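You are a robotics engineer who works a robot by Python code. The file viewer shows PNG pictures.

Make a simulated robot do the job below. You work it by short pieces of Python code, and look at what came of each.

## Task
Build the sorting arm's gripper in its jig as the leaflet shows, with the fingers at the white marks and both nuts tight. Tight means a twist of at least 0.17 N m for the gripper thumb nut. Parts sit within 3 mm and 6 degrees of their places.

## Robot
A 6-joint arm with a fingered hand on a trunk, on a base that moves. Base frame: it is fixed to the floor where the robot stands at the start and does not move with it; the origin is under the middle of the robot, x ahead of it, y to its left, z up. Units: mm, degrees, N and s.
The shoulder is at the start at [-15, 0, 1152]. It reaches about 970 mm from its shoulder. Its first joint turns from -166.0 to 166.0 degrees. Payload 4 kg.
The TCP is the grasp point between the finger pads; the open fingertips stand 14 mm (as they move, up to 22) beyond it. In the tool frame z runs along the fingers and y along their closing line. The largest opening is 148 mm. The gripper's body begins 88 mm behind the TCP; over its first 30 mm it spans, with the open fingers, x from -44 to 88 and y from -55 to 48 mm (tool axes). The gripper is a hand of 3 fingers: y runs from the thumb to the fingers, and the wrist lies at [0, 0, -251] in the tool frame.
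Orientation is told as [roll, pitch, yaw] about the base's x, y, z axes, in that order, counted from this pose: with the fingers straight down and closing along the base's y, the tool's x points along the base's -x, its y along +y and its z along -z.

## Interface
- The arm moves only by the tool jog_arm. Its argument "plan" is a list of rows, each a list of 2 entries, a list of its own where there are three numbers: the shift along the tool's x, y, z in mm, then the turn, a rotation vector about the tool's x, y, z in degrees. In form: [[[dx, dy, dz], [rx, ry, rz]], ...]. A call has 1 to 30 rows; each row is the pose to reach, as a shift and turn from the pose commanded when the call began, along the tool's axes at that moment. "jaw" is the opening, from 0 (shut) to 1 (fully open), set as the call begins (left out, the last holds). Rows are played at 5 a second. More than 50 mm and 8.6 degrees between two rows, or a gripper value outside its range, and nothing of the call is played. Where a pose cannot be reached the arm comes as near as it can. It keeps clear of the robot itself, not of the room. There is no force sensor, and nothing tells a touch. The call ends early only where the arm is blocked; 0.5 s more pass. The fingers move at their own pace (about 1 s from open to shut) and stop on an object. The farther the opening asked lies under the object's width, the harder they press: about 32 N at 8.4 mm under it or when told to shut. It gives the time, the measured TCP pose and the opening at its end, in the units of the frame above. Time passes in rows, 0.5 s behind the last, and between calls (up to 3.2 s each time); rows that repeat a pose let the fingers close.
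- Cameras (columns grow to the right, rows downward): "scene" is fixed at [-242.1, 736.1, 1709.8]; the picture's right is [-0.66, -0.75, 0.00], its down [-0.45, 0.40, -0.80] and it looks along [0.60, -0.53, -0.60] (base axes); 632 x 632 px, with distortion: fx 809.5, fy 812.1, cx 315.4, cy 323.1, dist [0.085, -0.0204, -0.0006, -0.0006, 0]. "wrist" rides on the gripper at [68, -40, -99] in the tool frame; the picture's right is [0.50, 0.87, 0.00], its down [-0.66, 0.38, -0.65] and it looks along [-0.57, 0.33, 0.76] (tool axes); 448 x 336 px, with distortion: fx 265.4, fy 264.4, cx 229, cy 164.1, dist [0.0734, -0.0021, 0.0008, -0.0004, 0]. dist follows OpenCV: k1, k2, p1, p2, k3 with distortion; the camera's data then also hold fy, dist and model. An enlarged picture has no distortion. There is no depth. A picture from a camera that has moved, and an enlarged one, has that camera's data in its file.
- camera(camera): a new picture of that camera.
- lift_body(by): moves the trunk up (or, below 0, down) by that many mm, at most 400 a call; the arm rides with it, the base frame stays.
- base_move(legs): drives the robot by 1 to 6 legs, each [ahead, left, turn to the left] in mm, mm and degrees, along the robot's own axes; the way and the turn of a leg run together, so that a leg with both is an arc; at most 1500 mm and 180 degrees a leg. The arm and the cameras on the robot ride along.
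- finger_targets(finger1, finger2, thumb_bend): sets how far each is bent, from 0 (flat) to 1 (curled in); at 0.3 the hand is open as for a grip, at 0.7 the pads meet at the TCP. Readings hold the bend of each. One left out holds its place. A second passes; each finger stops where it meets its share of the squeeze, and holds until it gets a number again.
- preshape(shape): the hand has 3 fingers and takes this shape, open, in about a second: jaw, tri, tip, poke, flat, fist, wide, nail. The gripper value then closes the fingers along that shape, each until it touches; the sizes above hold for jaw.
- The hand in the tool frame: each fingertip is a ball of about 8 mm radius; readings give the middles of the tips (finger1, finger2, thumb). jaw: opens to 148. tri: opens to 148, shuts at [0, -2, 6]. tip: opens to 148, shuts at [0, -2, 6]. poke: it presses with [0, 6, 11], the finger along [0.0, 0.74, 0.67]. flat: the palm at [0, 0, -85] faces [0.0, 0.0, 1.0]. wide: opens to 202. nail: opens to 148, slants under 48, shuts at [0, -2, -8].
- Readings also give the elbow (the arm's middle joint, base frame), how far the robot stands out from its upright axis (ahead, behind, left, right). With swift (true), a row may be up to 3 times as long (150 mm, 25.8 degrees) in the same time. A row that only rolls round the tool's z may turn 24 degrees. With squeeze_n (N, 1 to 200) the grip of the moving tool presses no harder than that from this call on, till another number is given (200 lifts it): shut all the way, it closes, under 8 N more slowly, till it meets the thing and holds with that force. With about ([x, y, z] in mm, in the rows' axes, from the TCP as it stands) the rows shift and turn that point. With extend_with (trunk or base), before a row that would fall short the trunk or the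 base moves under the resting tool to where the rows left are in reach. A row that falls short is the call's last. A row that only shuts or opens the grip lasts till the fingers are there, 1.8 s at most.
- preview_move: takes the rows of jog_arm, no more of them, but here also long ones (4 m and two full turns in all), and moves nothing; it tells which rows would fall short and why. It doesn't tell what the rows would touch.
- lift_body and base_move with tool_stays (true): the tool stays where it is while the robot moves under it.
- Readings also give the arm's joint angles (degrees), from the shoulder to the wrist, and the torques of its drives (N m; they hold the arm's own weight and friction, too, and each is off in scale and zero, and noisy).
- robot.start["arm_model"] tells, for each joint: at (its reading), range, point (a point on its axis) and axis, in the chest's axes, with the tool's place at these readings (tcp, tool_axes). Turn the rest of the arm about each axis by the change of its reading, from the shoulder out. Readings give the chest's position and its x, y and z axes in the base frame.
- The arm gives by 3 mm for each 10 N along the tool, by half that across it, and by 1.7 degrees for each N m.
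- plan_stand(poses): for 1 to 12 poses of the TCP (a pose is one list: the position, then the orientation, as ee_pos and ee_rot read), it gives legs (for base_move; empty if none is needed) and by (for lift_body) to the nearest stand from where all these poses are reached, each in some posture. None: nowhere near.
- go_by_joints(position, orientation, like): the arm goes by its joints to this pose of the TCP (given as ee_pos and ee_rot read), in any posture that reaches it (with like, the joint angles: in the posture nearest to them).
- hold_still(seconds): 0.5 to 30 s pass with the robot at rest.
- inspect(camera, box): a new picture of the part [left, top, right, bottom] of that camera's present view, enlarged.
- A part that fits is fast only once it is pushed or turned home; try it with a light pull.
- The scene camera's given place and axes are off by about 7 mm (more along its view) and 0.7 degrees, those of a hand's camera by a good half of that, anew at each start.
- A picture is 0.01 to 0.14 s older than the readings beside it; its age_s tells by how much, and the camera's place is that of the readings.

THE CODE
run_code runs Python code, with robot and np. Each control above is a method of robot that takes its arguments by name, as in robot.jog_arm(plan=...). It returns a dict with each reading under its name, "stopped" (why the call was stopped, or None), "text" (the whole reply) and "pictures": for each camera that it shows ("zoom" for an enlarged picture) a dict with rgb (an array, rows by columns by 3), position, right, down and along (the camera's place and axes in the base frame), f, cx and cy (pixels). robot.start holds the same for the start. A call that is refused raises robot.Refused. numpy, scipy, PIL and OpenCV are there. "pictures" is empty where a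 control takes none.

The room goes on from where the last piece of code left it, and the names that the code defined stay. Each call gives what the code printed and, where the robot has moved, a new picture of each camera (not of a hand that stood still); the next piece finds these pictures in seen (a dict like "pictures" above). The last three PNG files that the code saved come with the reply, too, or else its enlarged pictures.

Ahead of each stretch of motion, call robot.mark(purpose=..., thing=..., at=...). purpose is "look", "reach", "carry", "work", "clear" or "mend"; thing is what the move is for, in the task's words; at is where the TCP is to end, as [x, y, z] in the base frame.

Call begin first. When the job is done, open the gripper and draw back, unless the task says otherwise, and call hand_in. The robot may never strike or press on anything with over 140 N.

Request:
begin()

```text
The code runs in /workdir/runs/start0.
clock: 0.0
ee_pos: [253.6, -151.3, 1138.1]
ee_rot: [0.0, -0.1, 0.0]
finger_gap: 148.2
shape: jaw
bend: [0.3, 0.3, 0.3]
fingertips: [[71.2, 41.1, 5.7], [-70.7, 41.4, 6.4], [1.1, -82.5, 6.0]]
joint angles: [31.7, -12.3, 0.0, 127.2, 3.5, 60.2, -123.4]
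joint torques: [0.17, -5.88, 0.03, -7.23, 0.02, 0.03, 0.0]
elbow: [-12.0, 22.3, 1527.2]
trunk travel left (down, up): [-299.0, 18.0]
robot x, y, heading: [-1.3, 1.5, -0.0]
stands out: [337.0, 260.0, 349.0, 260.0]
chest position: [-44.8, 0.2, 1154.5]
chest axes: [[0.9949, 0.0, -0.1004], [0.0, 1.0, 0.0], [0.1004, 0.0, 0.9949]]
at 0 s; pictures: scene, wrist
```

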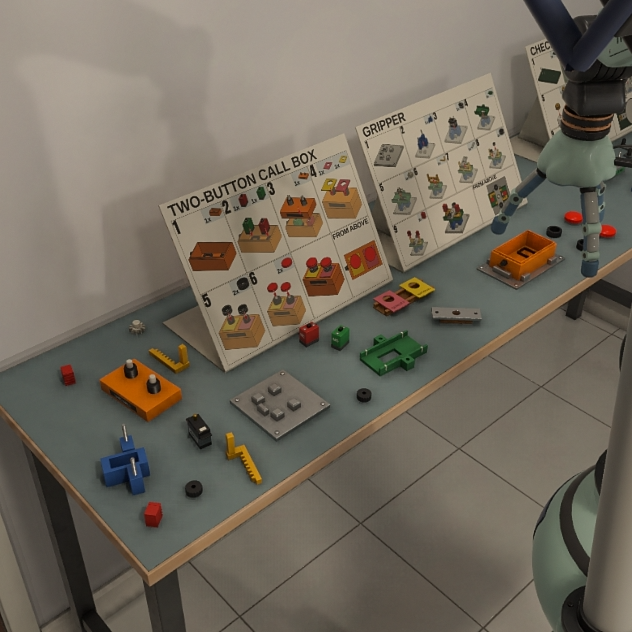

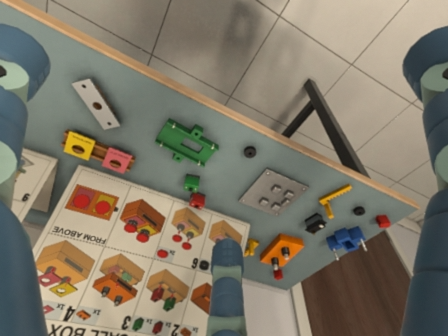

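```python
print(robot.start.keys())
print(robot.start['arm_model'])
print(robot.start['text'])
from PIL import Image
def sv(p,name):
    Image.fromarray(p['rgb']).save(name)
r=robot.inspect(camera='scene',box=[350,65,540,275])
z=r['pictures']['zoom']
print({k:(v if k!='rgb' else v.shape) for k,v in z.items()})
print({k:(v if k!='rgb' else v.shape) for k,v in robot.start['pictures']['scene'].items()})
sv(z,'a.png')
```

```text
dict_keys(['stopped', 'text', 'clock', 'ee_pos', 'ee_rot', 'finger_gap', 'shape', 'bend', 'fingertips', 'joint angles', 'joint torques', 'elbow', 'trunk travel left (down, up)', 'robot x, y, heading', 'stands out', 'chest position', 'chest axes', 'pictures', 'arm_model'])
{'at': [31.75, -12.27, 0.0, 127.19, 3.49, 60.21, -123.36], 'range': [[-164.0, 164.0], [-84.0, 118.0], [0.0, 0.0], [2.0, 147.0], [-164.0, 164.0], [-115.0, 115.0], [-172.0, 172.0]], 'point': [[30.0, 0.0, -167.5], [30.0, 0.0, 0.0], [9.7, 12.6, 109.8], [-6.0, 22.3, 373.9], [92.9, -38.9, 361.8], [274.1, -151.0, 262.8], [281.1, -151.0, 193.1]], 'axis': [[0.0, 0.0, -1.0], [0.5262, 0.8504, 0.0], [0.0, 0.0, 0.0], [0.5262, 0.8504, 0.0], [0.7712, -0.4772, -0.4214], [0.5471, 0.8353, 0.0553], [0.1005, 0.0, -0.9949]], 'slides': [False, False, False, False, False, False, False], 'tcp': [299.3, -151.0, 13.4], 'tool_axes': [[-0.9949, -0.0001, -0.1005], [-0.0001, 1.0, 0.0], [0.1005, 0.0, -0.9949]]}
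clock: 0.0
ee_pos: [253.6, -151.3, 1138.1]
ee_rot: [0.0, -0.1, 0.0]
finger_gap: 148.2
shape: jaw
bend: [0.3, 0.3, 0.3]
fingertips: [[71.2, 41.1, 5.7], [-70.7, 41.4, 6.4], [1.1, -82.5, 6.0]]
joint angles: [31.7, -12.3, 0.0, 127.2, 3.5, 60.2, -123.4]
joint torques: [0.17, -5.88, 0.03, -7.23, 0.02, 0.03, 0.0]
elbow: [-12.0, 22.3, 1527.2]
trunk travel left (down, up): [-299.0, 18.0]
robot x, y, heading: [-1.3, 1.5, -0.0]
stands out: [337.0, 260.0, 349.0, 260.0]
chest position: [-44.8, 0.2, 1154.5]
chest axes: [[0.9949, 0.0, -0.1004], [0.0, 1.0, 0.0], [0.1004, 0.0, 0.9949]]
{'position': array([-242.1,  736.1, 1709.8]), 'right': array([-0.6612, -0.7502,  0.    ]), 'down': array([-0.4496,  0.3962, -0.8005]), 'along': array([ 0.6006, -0.5293, -0.5993]), 'f': 2466.9, 'cx': -76.6, 'cy': 777.1, 'age_s': 0.101, 'rgb': (632, 632, 3)}
{'position': array([-242.1,  736.1, 1709.8]), 'right': array([-0.6612, -0.7502,  0.    ]), 'down': array([-0.4496,  0.3962, -0.8005]), 'along': array([ 0.6006, -0.5293, -0.5993]), 'f': 809.5, 'cx': 315.4, 'cy': 323.1, 'fy': 812.1, 'dist': array([ 0.085 , -0.0204, -0.0006, -0.0006,  0.    ]), 'model': 'radial', 'age_s': 0.101, 'rgb': (632, 632, 3)}
at 0 s; pictures: a.png
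```

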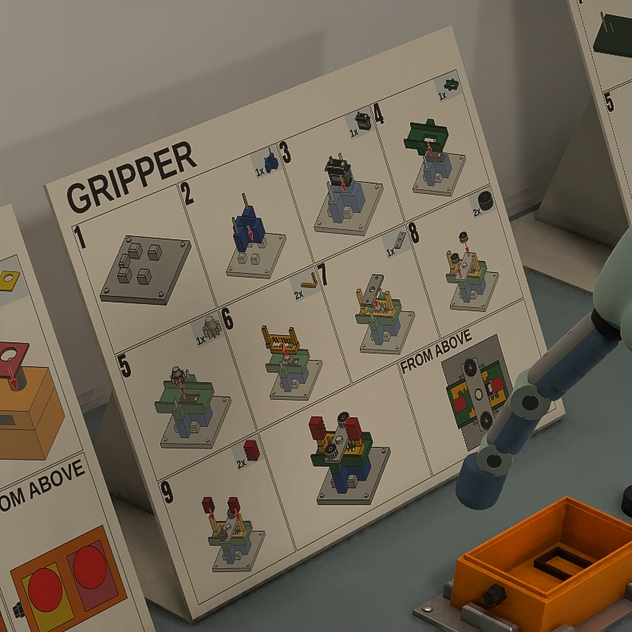

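```python
import cv2
def zoom(box,cam='scene',name=None):
    z=robot.inspect(camera=cam,box=box)['pictures']['zoom']
    if name: sv(z,name)
    return z
def big(z,name,s=1.5):
    im=cv2.resize(z['rgb'],None,fx=s,fy=s,interpolation=cv2.INTER_CUBIC)
    im=np.clip(im.astype(float)*1.35,0,255).astype(np.uint8)
    Image.fromarray(im).save(name)
big(zoom([365,110,445,190]),'a.png',1.6)
big(zoom([430,85,510,165]),'b.png',1.6)
big(zoom([380,160,460,240]),'c.png',1.6)
```

```text
at 0 s; pictures: a.png, b.png, c.png
```

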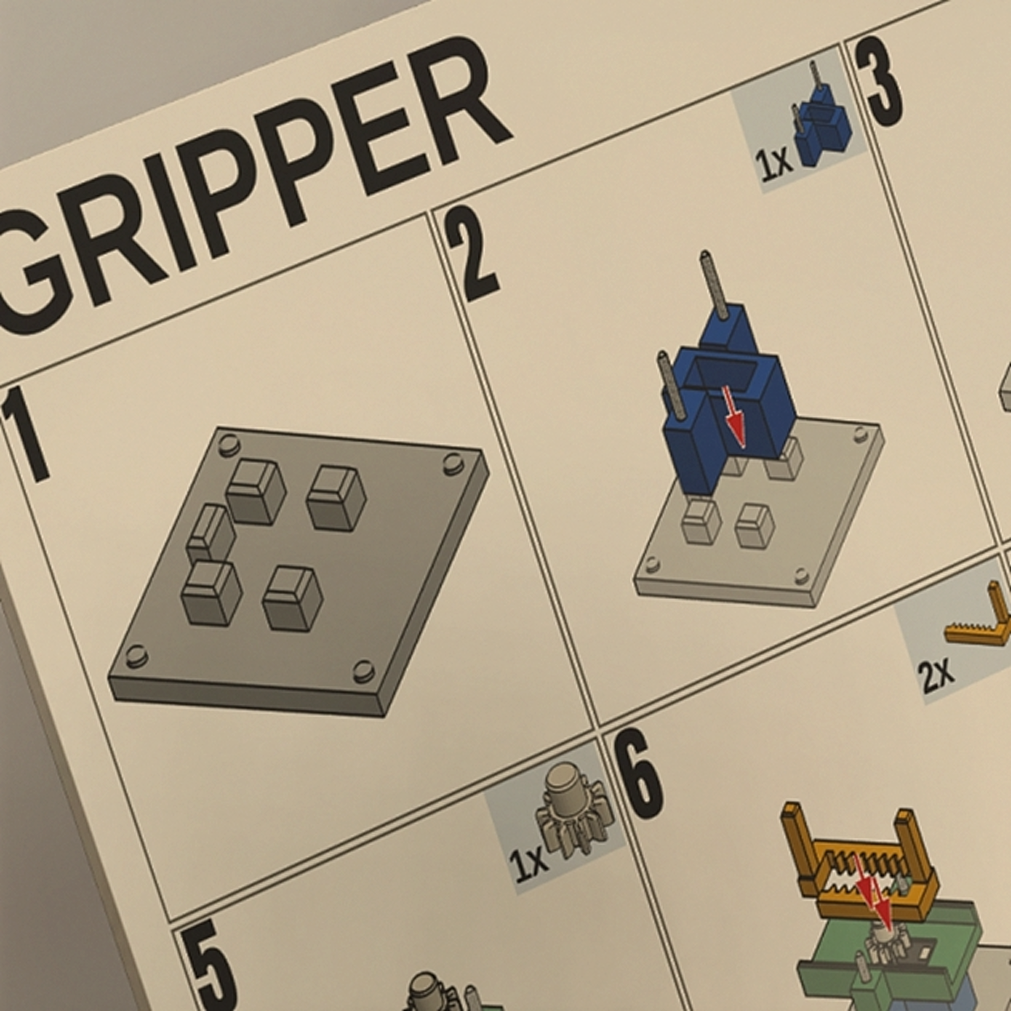

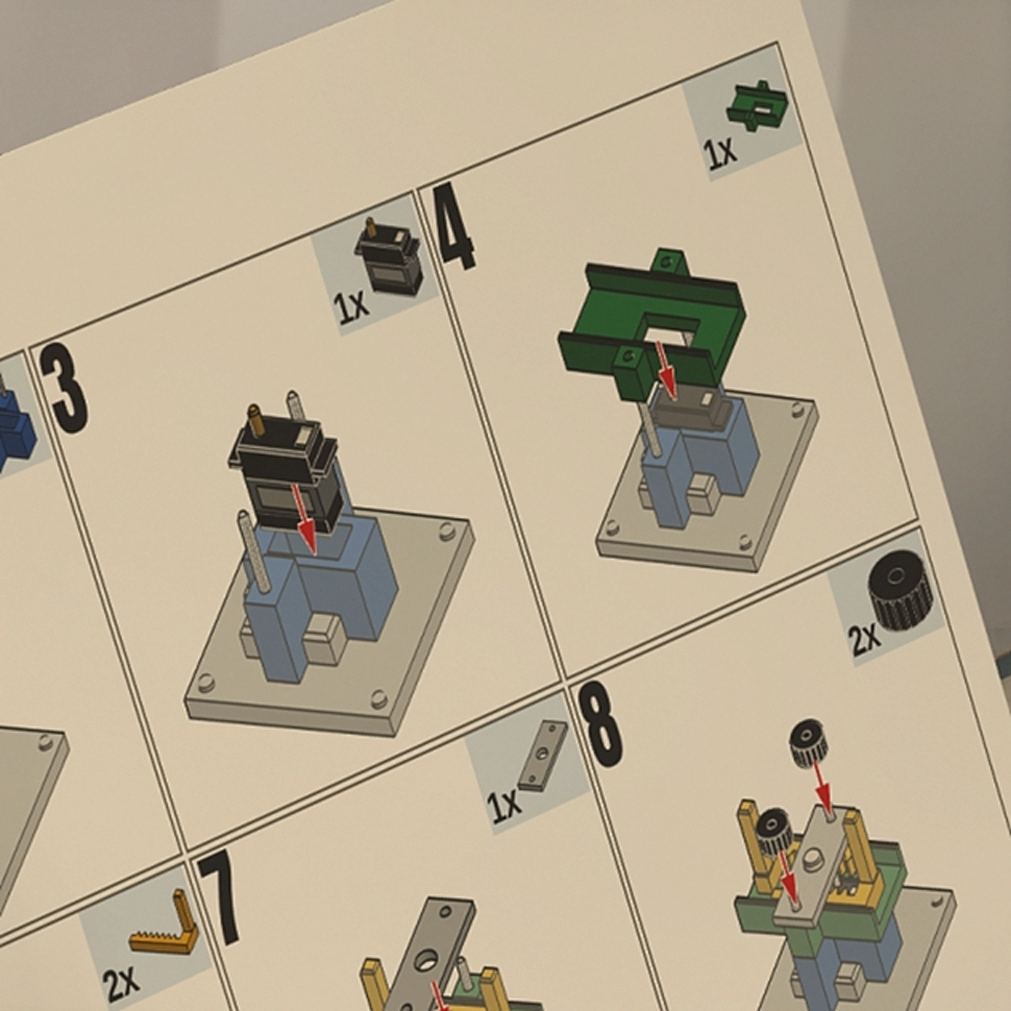

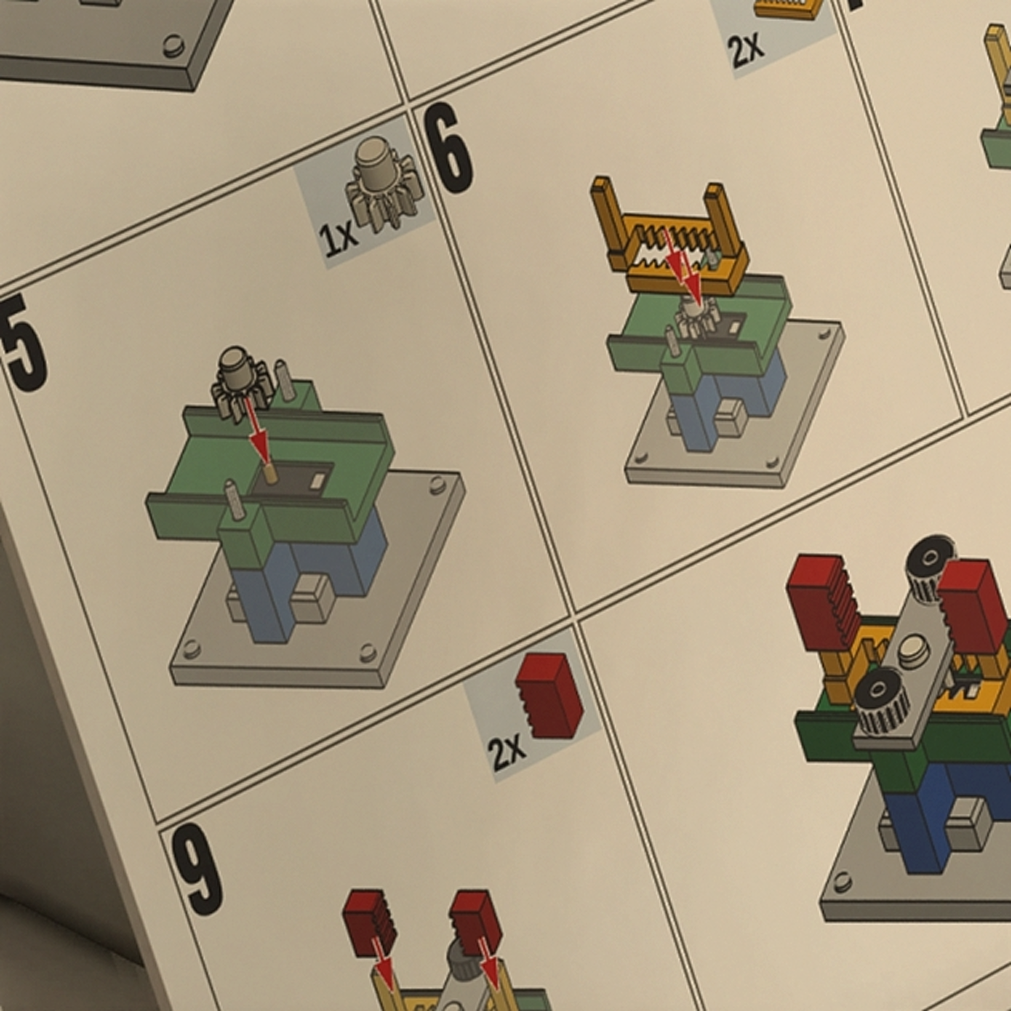

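```python
big(zoom([445,125,525,205]),'a.png',1.6)
big(zoom([395,190,475,270]),'b.png',1.6)
big(zoom([460,160,530,230]),'c.png',1.6)
```

```text
at 0 s; pictures: a.png, b.png, c.png
```

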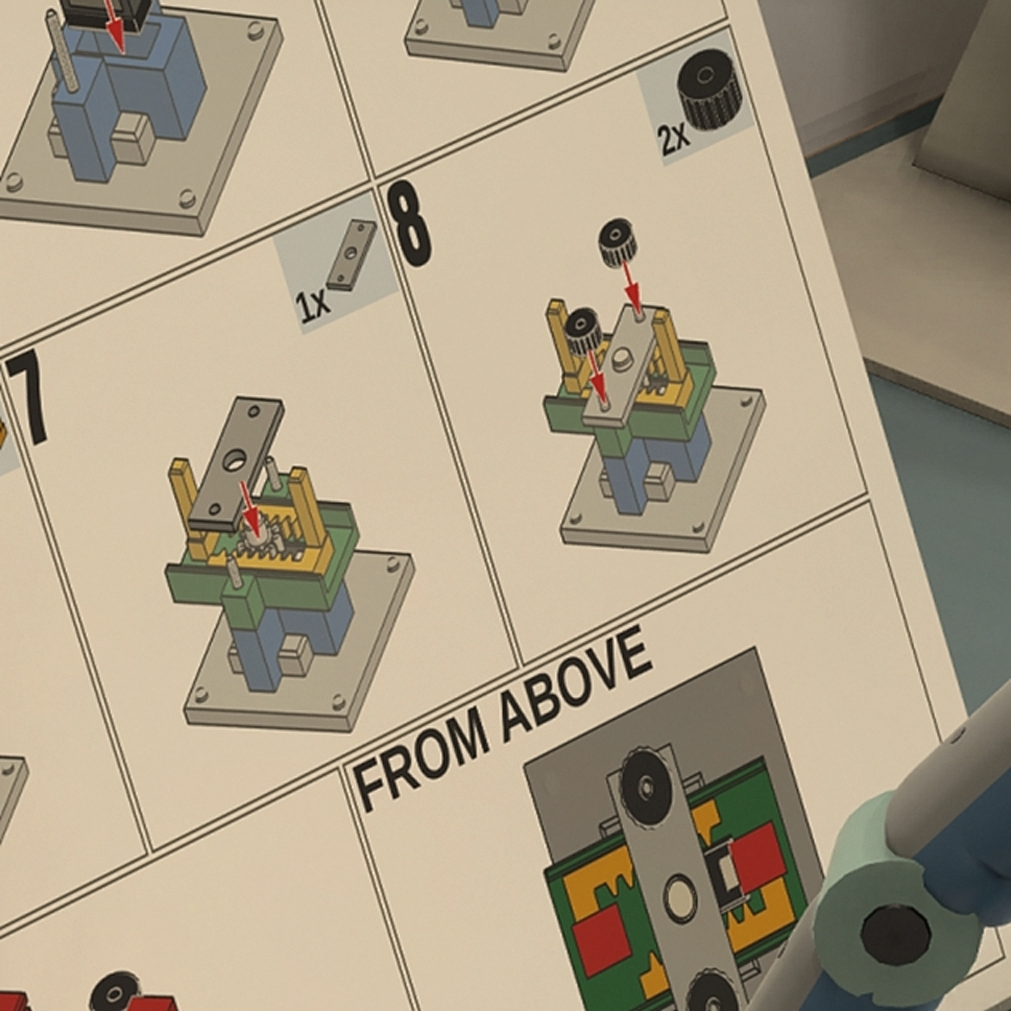

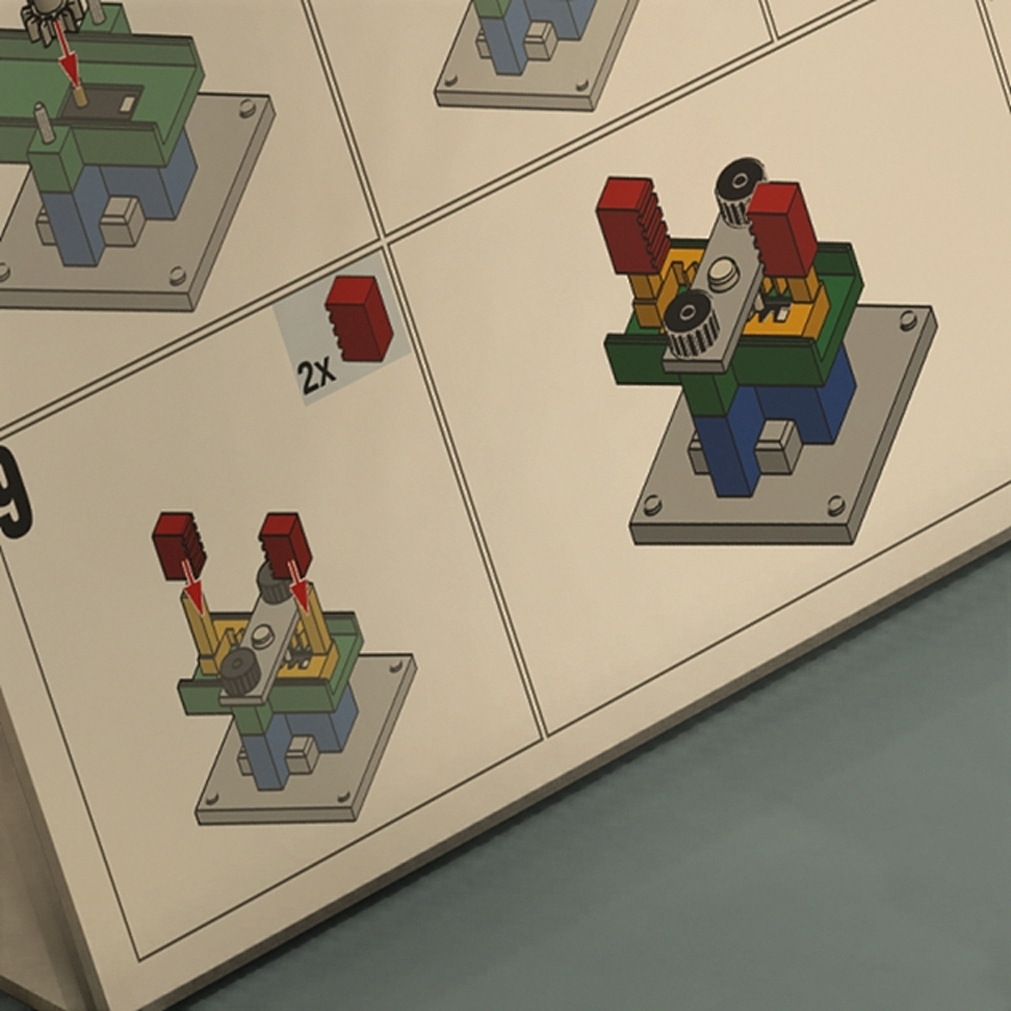

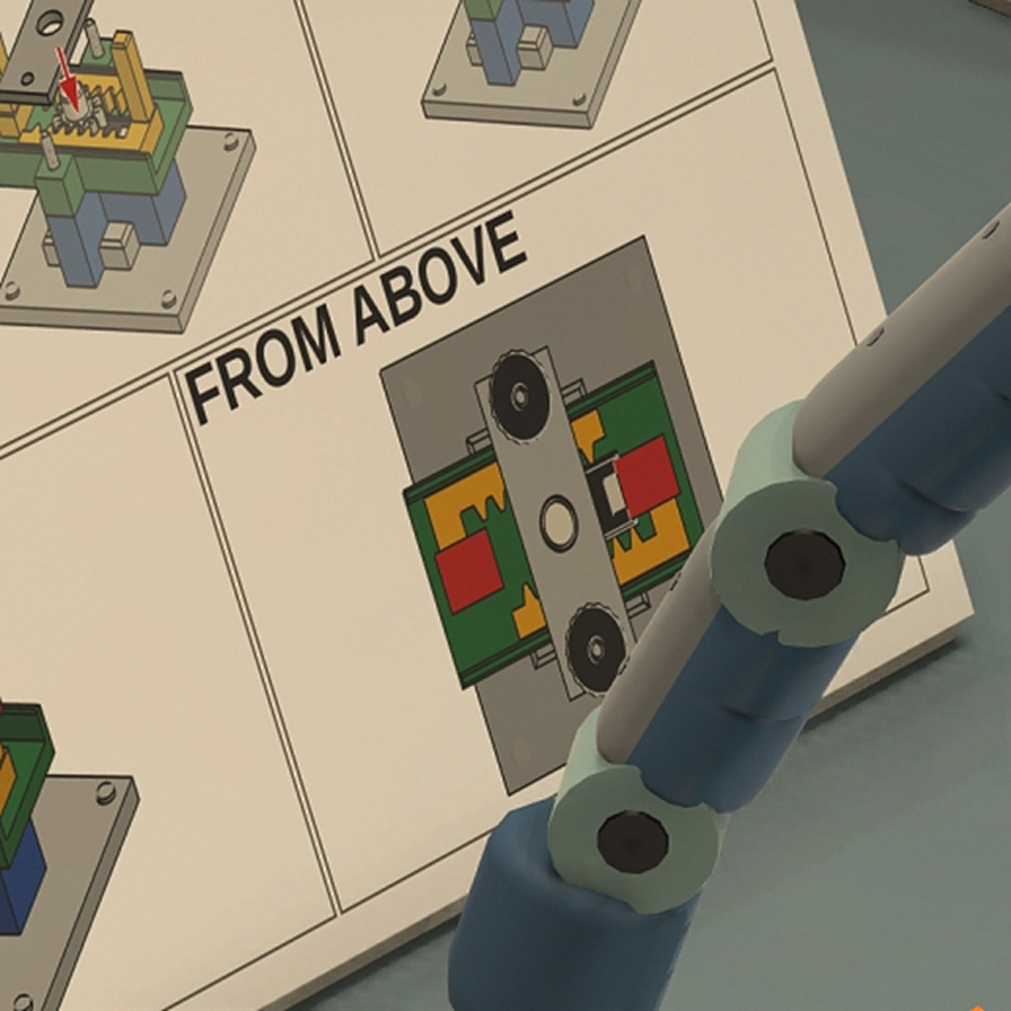

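```python
big(zoom([85,405,225,545]),'a.png',1.6)
big(zoom([215,355,345,485]),'b.png',1.6)
big(zoom([340,290,490,440]),'c.png',1.6)
```

```text
at 0 s; pictures: a.png, b.png, c.png
```

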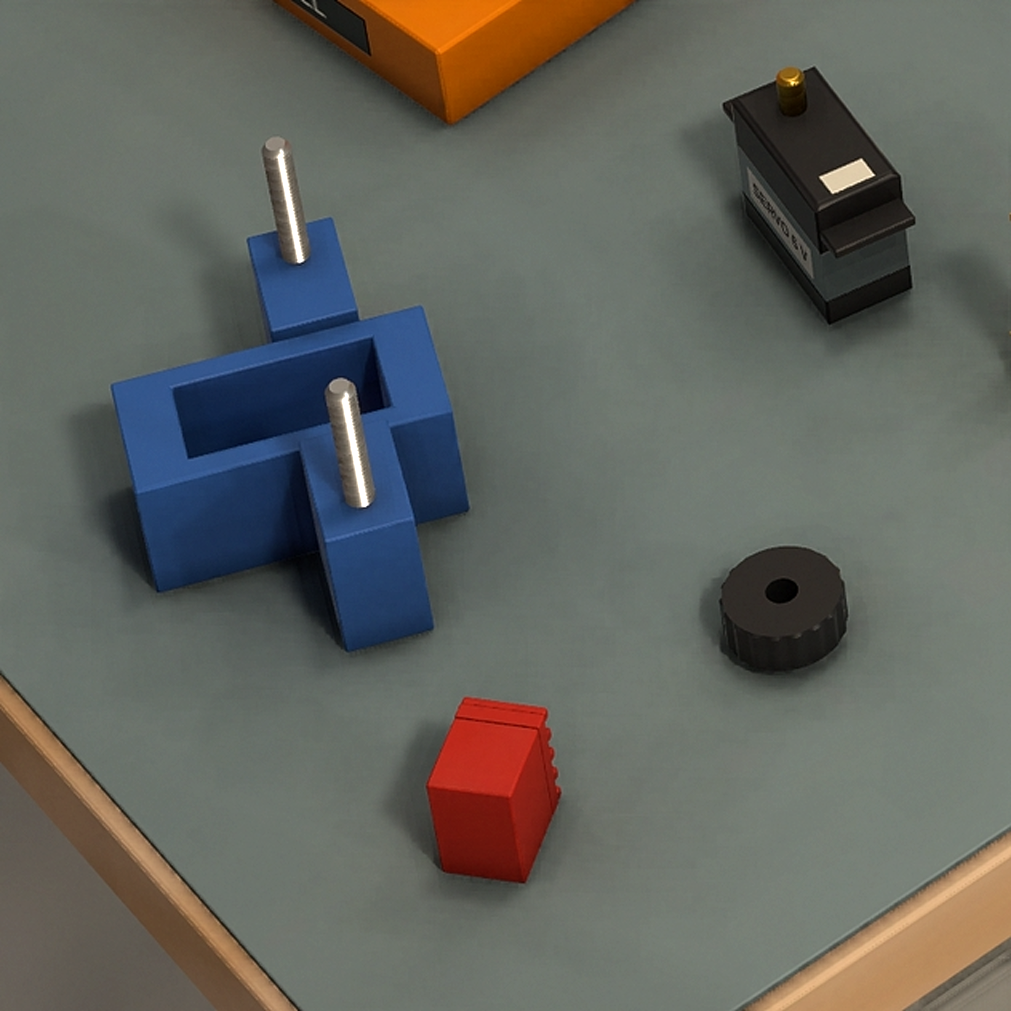

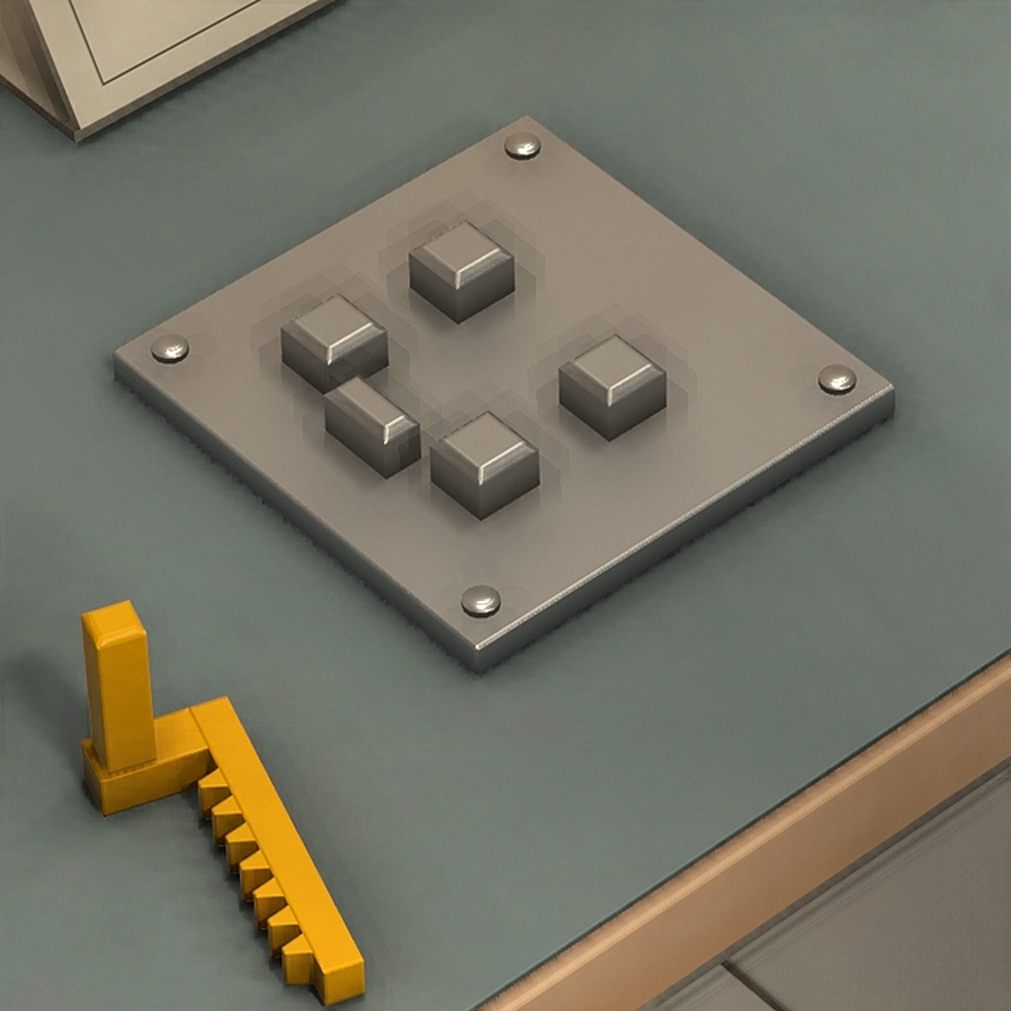

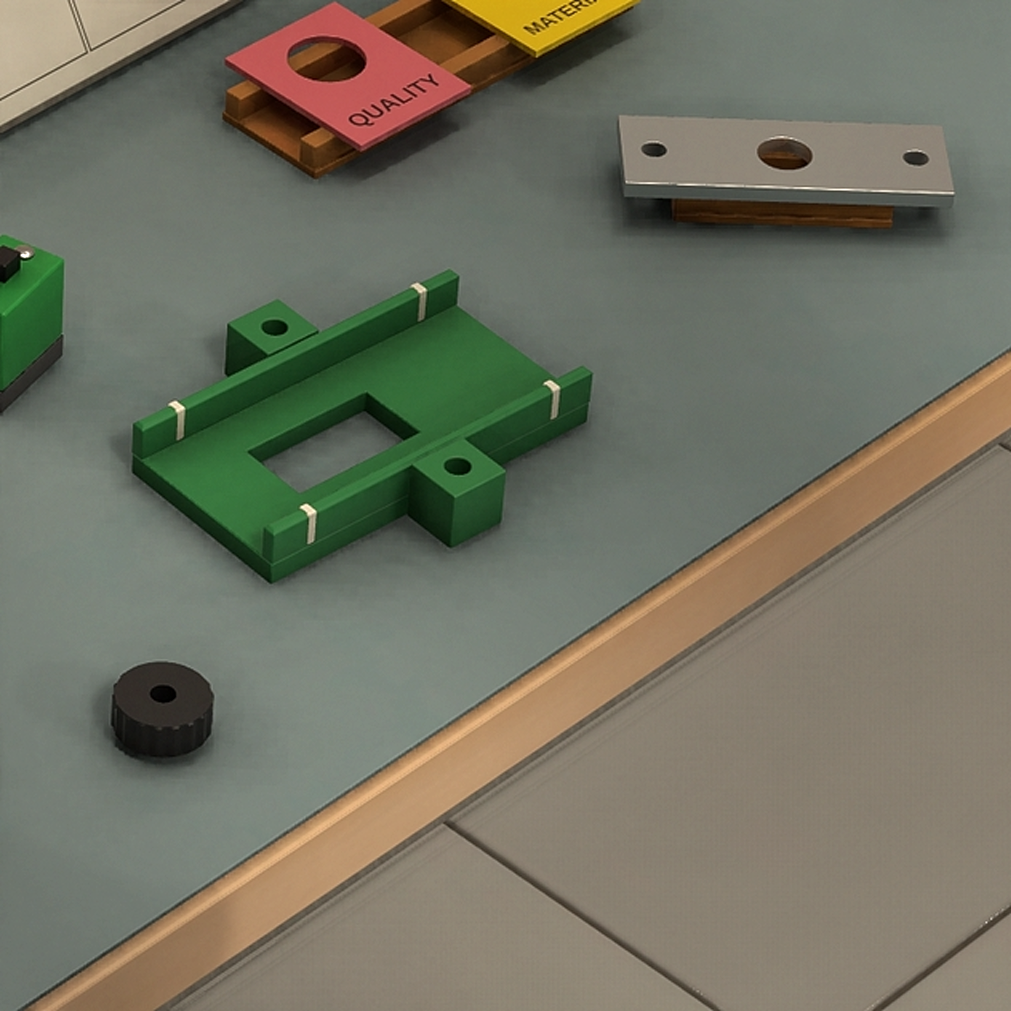

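```python
big(zoom([50,290,200,440]),'a.png',1.6)
big(zoom([470,150,632,312]),'b.png',1.6)
big(zoom([355,315,435,395]),'c.png',1.6)
```

```text
at 0 s; pictures: a.png, b.png, c.png
```

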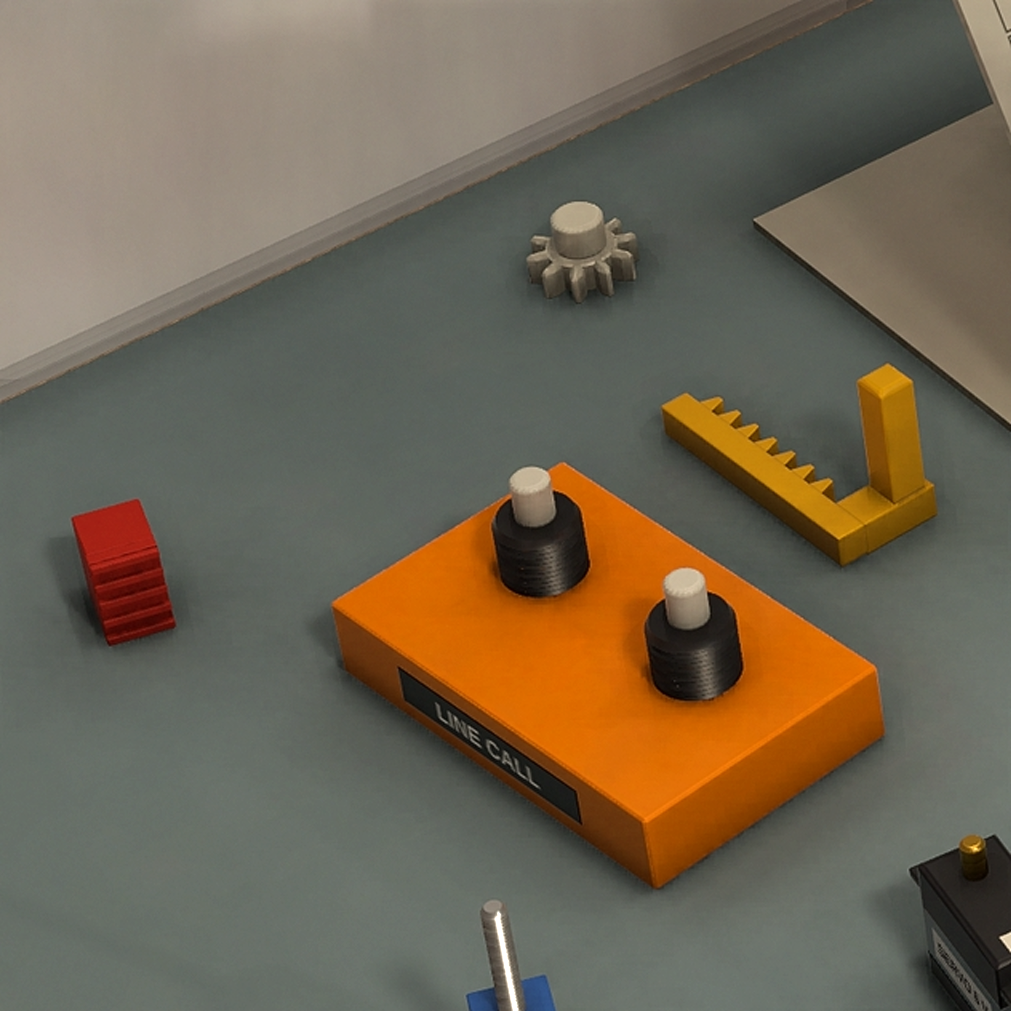

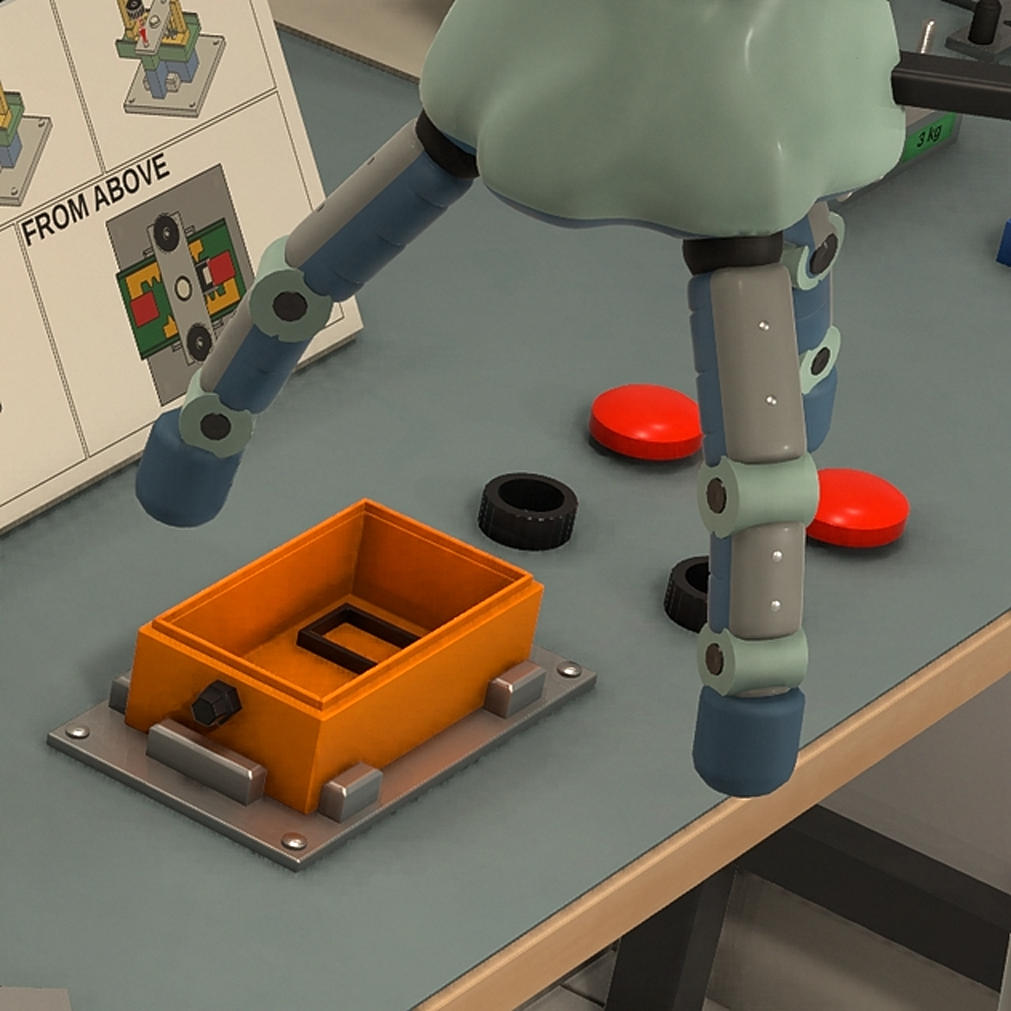

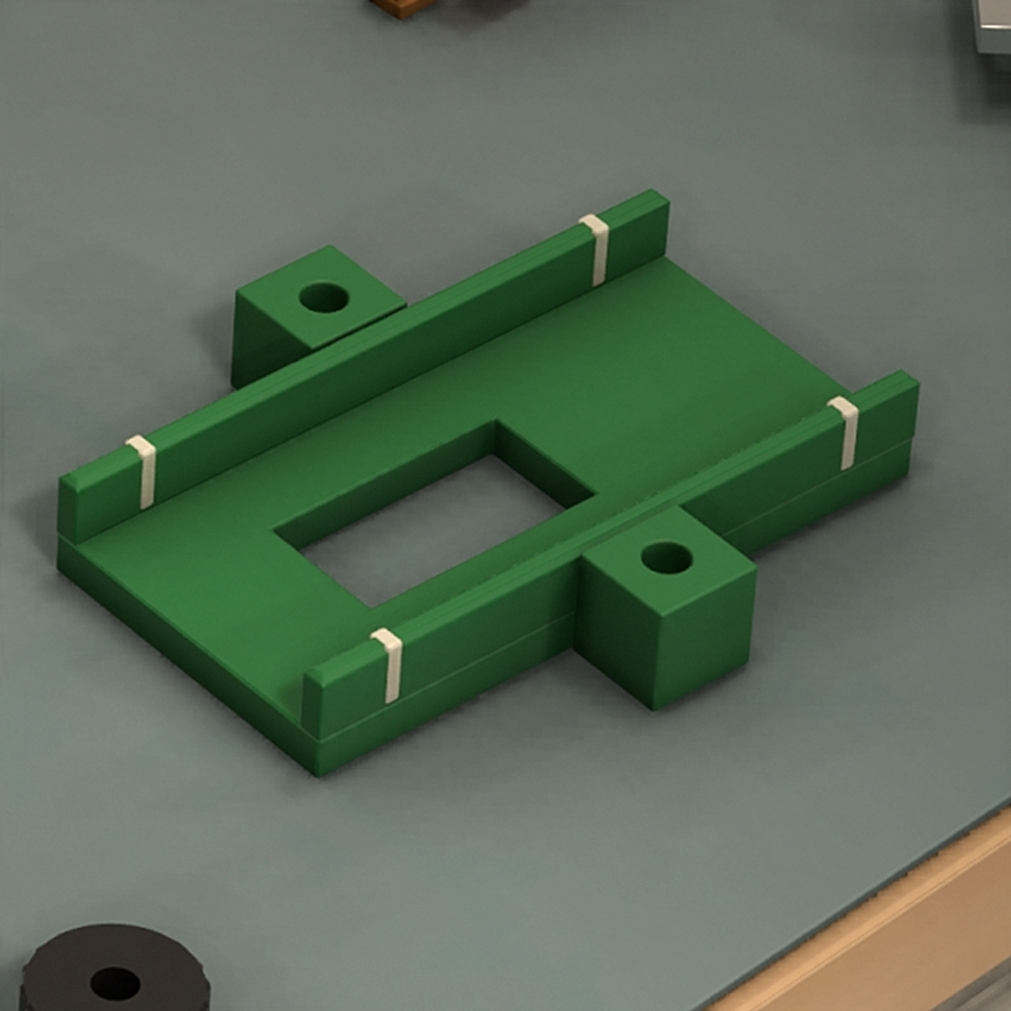

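```python
Z={}
def zz(key,box,cam='scene',name=None,s=1.6):
    z=robot.inspect(camera=cam,box=box)['pictures']['zoom']
    Z[key]=z
    if name: big(z,name,s)
    return z
z=zz('w0_jig',[230,150,330,225],'wrist','a.png',2.2); print(z['rgb'].shape,z['f'],z['position'],z['along'])
z=zz('w0_blue',[300,175,400,275],'wrist','b.png',2.2); print(z['rgb'].shape,z['f'])
z=zz('w0_green',[140,100,260,190],'wrist','c.png',2.2); print(z['rgb'].shape,z['f'])
```

```text
(333, 448, 3) 1177.5 [ 185.6 -189.2 1236.1] [ 0.5669  0.326  -0.7566]
(333, 448, 3) 894.7
(333, 448, 3) 980.7
at 0 s; pictures: a.png, b.png, c.png
```

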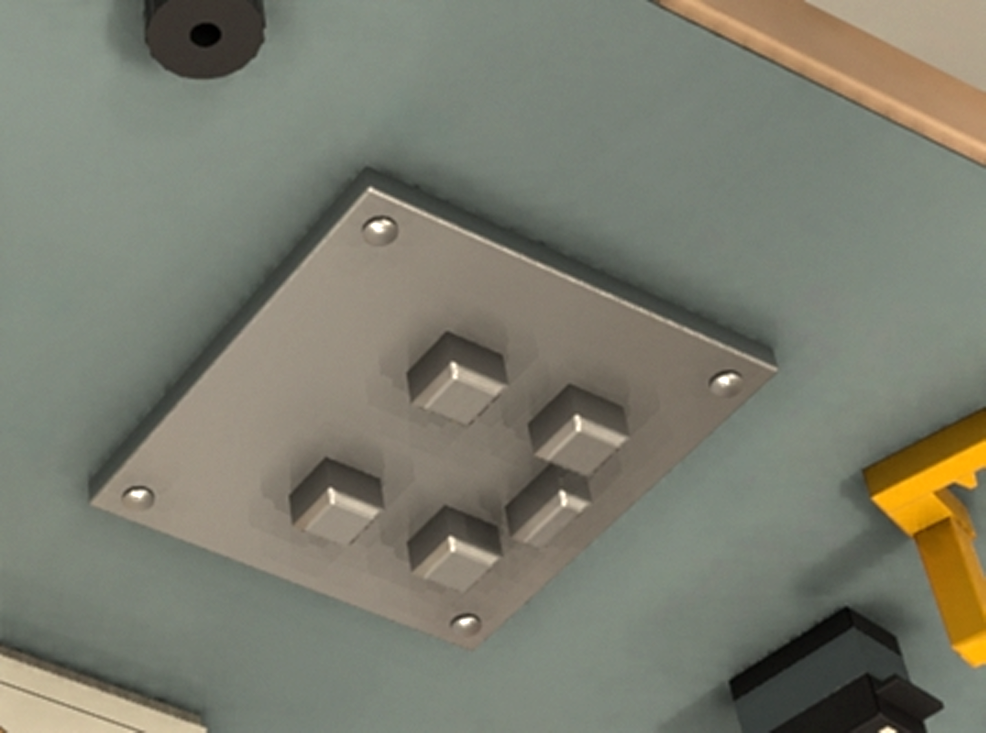

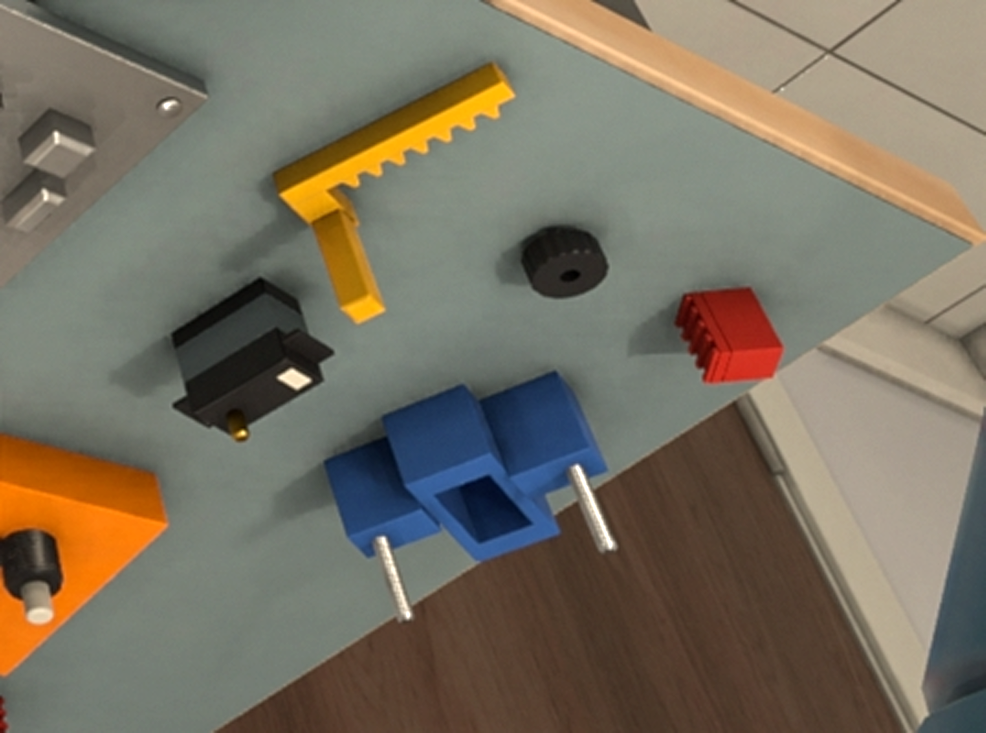

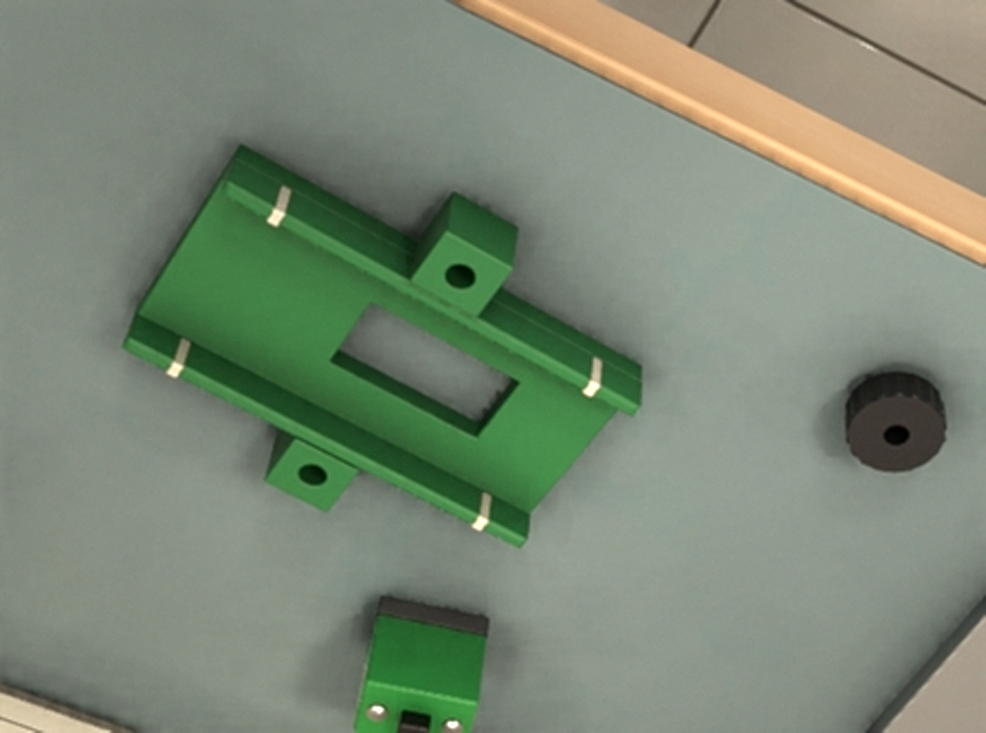

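```python
def ray(p,u,v,s=1.0):
    u=(u+0.5)/s-0.5; v=(v+0.5)/s-0.5
    if 'dist' in p and p.get('dist') is not None:
        K=np.array([[p['f'],0,p['cx']],[0,p.get('fy',p['f']),p['cy']],[0,0,1]])
        x,y=cv2.undistortPoints(np.array([[[u,v]]],float),K,np.array(p['dist'],float))[0,0]
    else:
        x=(u-p['cx'])/p['f']; y=(v-p['cy'])/p.get('fy',p['f'])
    d=np.array(p['along'])+x*np.array(p['right'])+y*np.array(p['down'])
    return np.array(p['position'],float), d/np.linalg.norm(d)
def onz(p,u,v,z,s=1.0):
    o,d=ray(p,u,v,s); return o+d*(z-o[2])/d[2]
def tri(*rays):
    A=np.zeros((3,3)); b=np.zeros(3)
    for o,d in rays:
        M=np.eye(3)-np.outer(d,d); A+=M; b+=M@o
    X=np.linalg.solve(A,b)
    return X,[float(np.linalg.norm(np.cross(X-o,d))) for o,d in rays]
np.set_printoptions(precision=1,suppress=True,linewidth=160)
zz('s_blue',[85,405,225,545]);zz('s_jig',[215,355,345,485]);zz('s_green',[340,290,490,440]);zz('s_far',[50,290,200,440]);zz('s_g2',[355,315,435,395])
pairs=[('jig screw near-left','s_jig',(481,600),'w0_jig',(725,383)),
('jig screw near-right','s_jig',(837,379),'w0_jig',(380,230)),
('jig screw far-right','s_jig',(522,146),'w0_jig',(138,497)),
('jig screw far-left','s_jig',(170,348),'w0_jig',(465,625)),
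('nut1 hole','s_green',(163,693),'w0_jig',(205,34)),
('nut2 hole','s_blue',(782,590),'w0_blue',(570,275)),
('stud a','s_blue',(276,145),'w0_blue',(405,617)),
('stud b','s_blue',(340,386),'w0_blue',(608,548)),
('servo shaft','s_blue',(790,74),'w0_blue',(240,435)),
('servo label','s_blue',(846,176),'w0_blue',(294,378)),
('green hole near','s_g2',(666,557),'w0_green',(460,276)),
('green hole far','s_g2',(324,297),'w0_green',(313,474)),
]
for n,a,pa,b,pb in pairs:
    X,e=tri(ray(Z[a],*pa,1.6),ray(Z[b],*pb,2.2)); print(n,X,np.round(e,1))
```

```text
jig screw near-left [482.6 177.6 814. ] [0.3 0.3]
jig screw near-right [484.2  79.8 813.3] [0.7 0.7]
jig screw far-right [587.1  80.8 812.5] [0.3 0.3]
jig screw far-left [585.1 178.8 813.6] [0.2 0.2]
nut1 hole [454.9  14.1 817. ] [1. 1.]
nut2 hole [473.3 340.1 819.3] [0.3 0.3]
stud a [600.8 371.5 869.7] [0.8 0.8]
stud b [533.  397.4 870.4] [0.8 0.8]
servo shaft [566.5 270.4 850.1] [0.3 0.3]
servo label [541.6 274.5 841.2] [0.4 0.4]
green hole near [ 464.9 -100.6  819.8] [1.4 1.4]
green hole far [ 537.4 -106.9  819.5] [1.1 1.1]
at 0 s; pictures: 020_zoom.png, 021_zoom.png, 022_zoom.png
```

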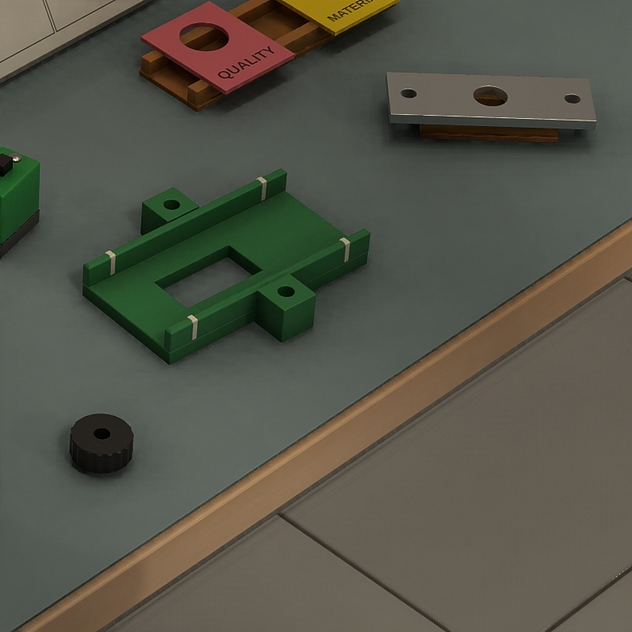

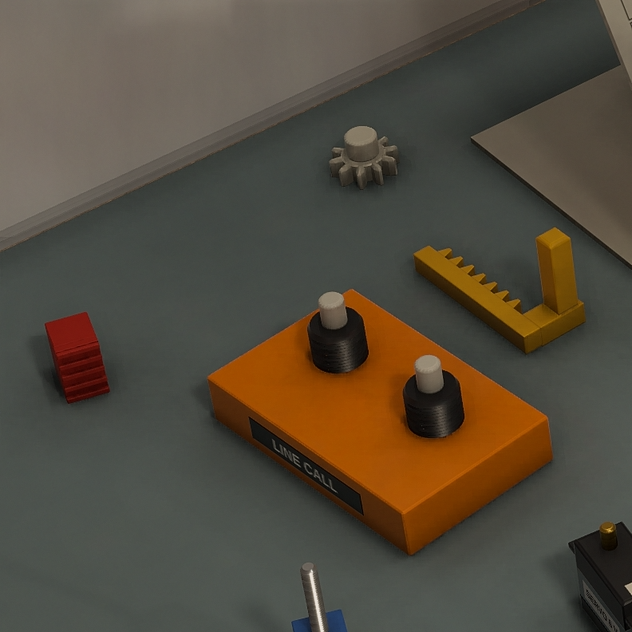

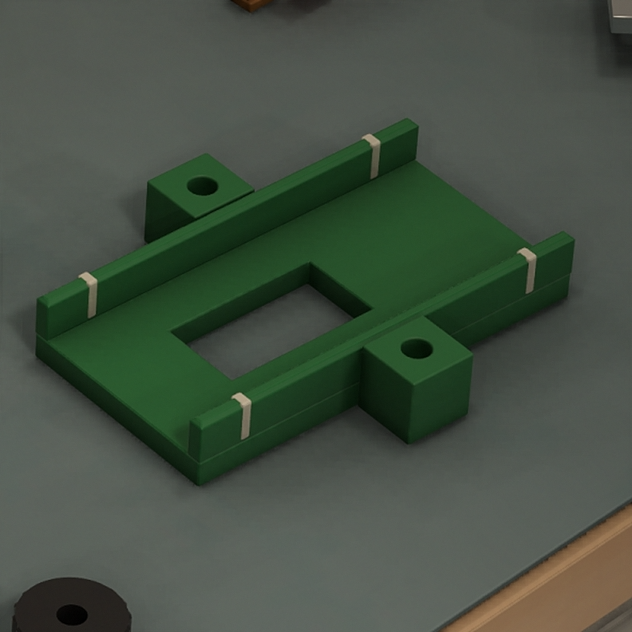

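```python
def gridimg(z,name,s=1.6,gain=1.5,step=100):
    im=cv2.resize(z['rgb'],None,fx=s,fy=s,interpolation=cv2.INTER_CUBIC)
    im=(255*np.clip(im.astype(float)/255*gain,0,1)**0.85).astype(np.uint8)
    im=np.ascontiguousarray(im)
    for u in range(0,im.shape[1],step):
        for v in range(0,im.shape[0],step):
            cv2.drawMarker(im,(u,v),(255,255,255),cv2.MARKER_CROSS,5,1)
    Image.fromarray(im).save(name)
gridimg(zz('blue',[88,418,168,498]),'a.png')
gridimg(zz('servo',[175,405,225,455]),'b.png')
gridimg(zz('jig',[227,352,333,458]),'c.png')
```

```text
at 0 s; pictures: a.png, b.png, c.png
```

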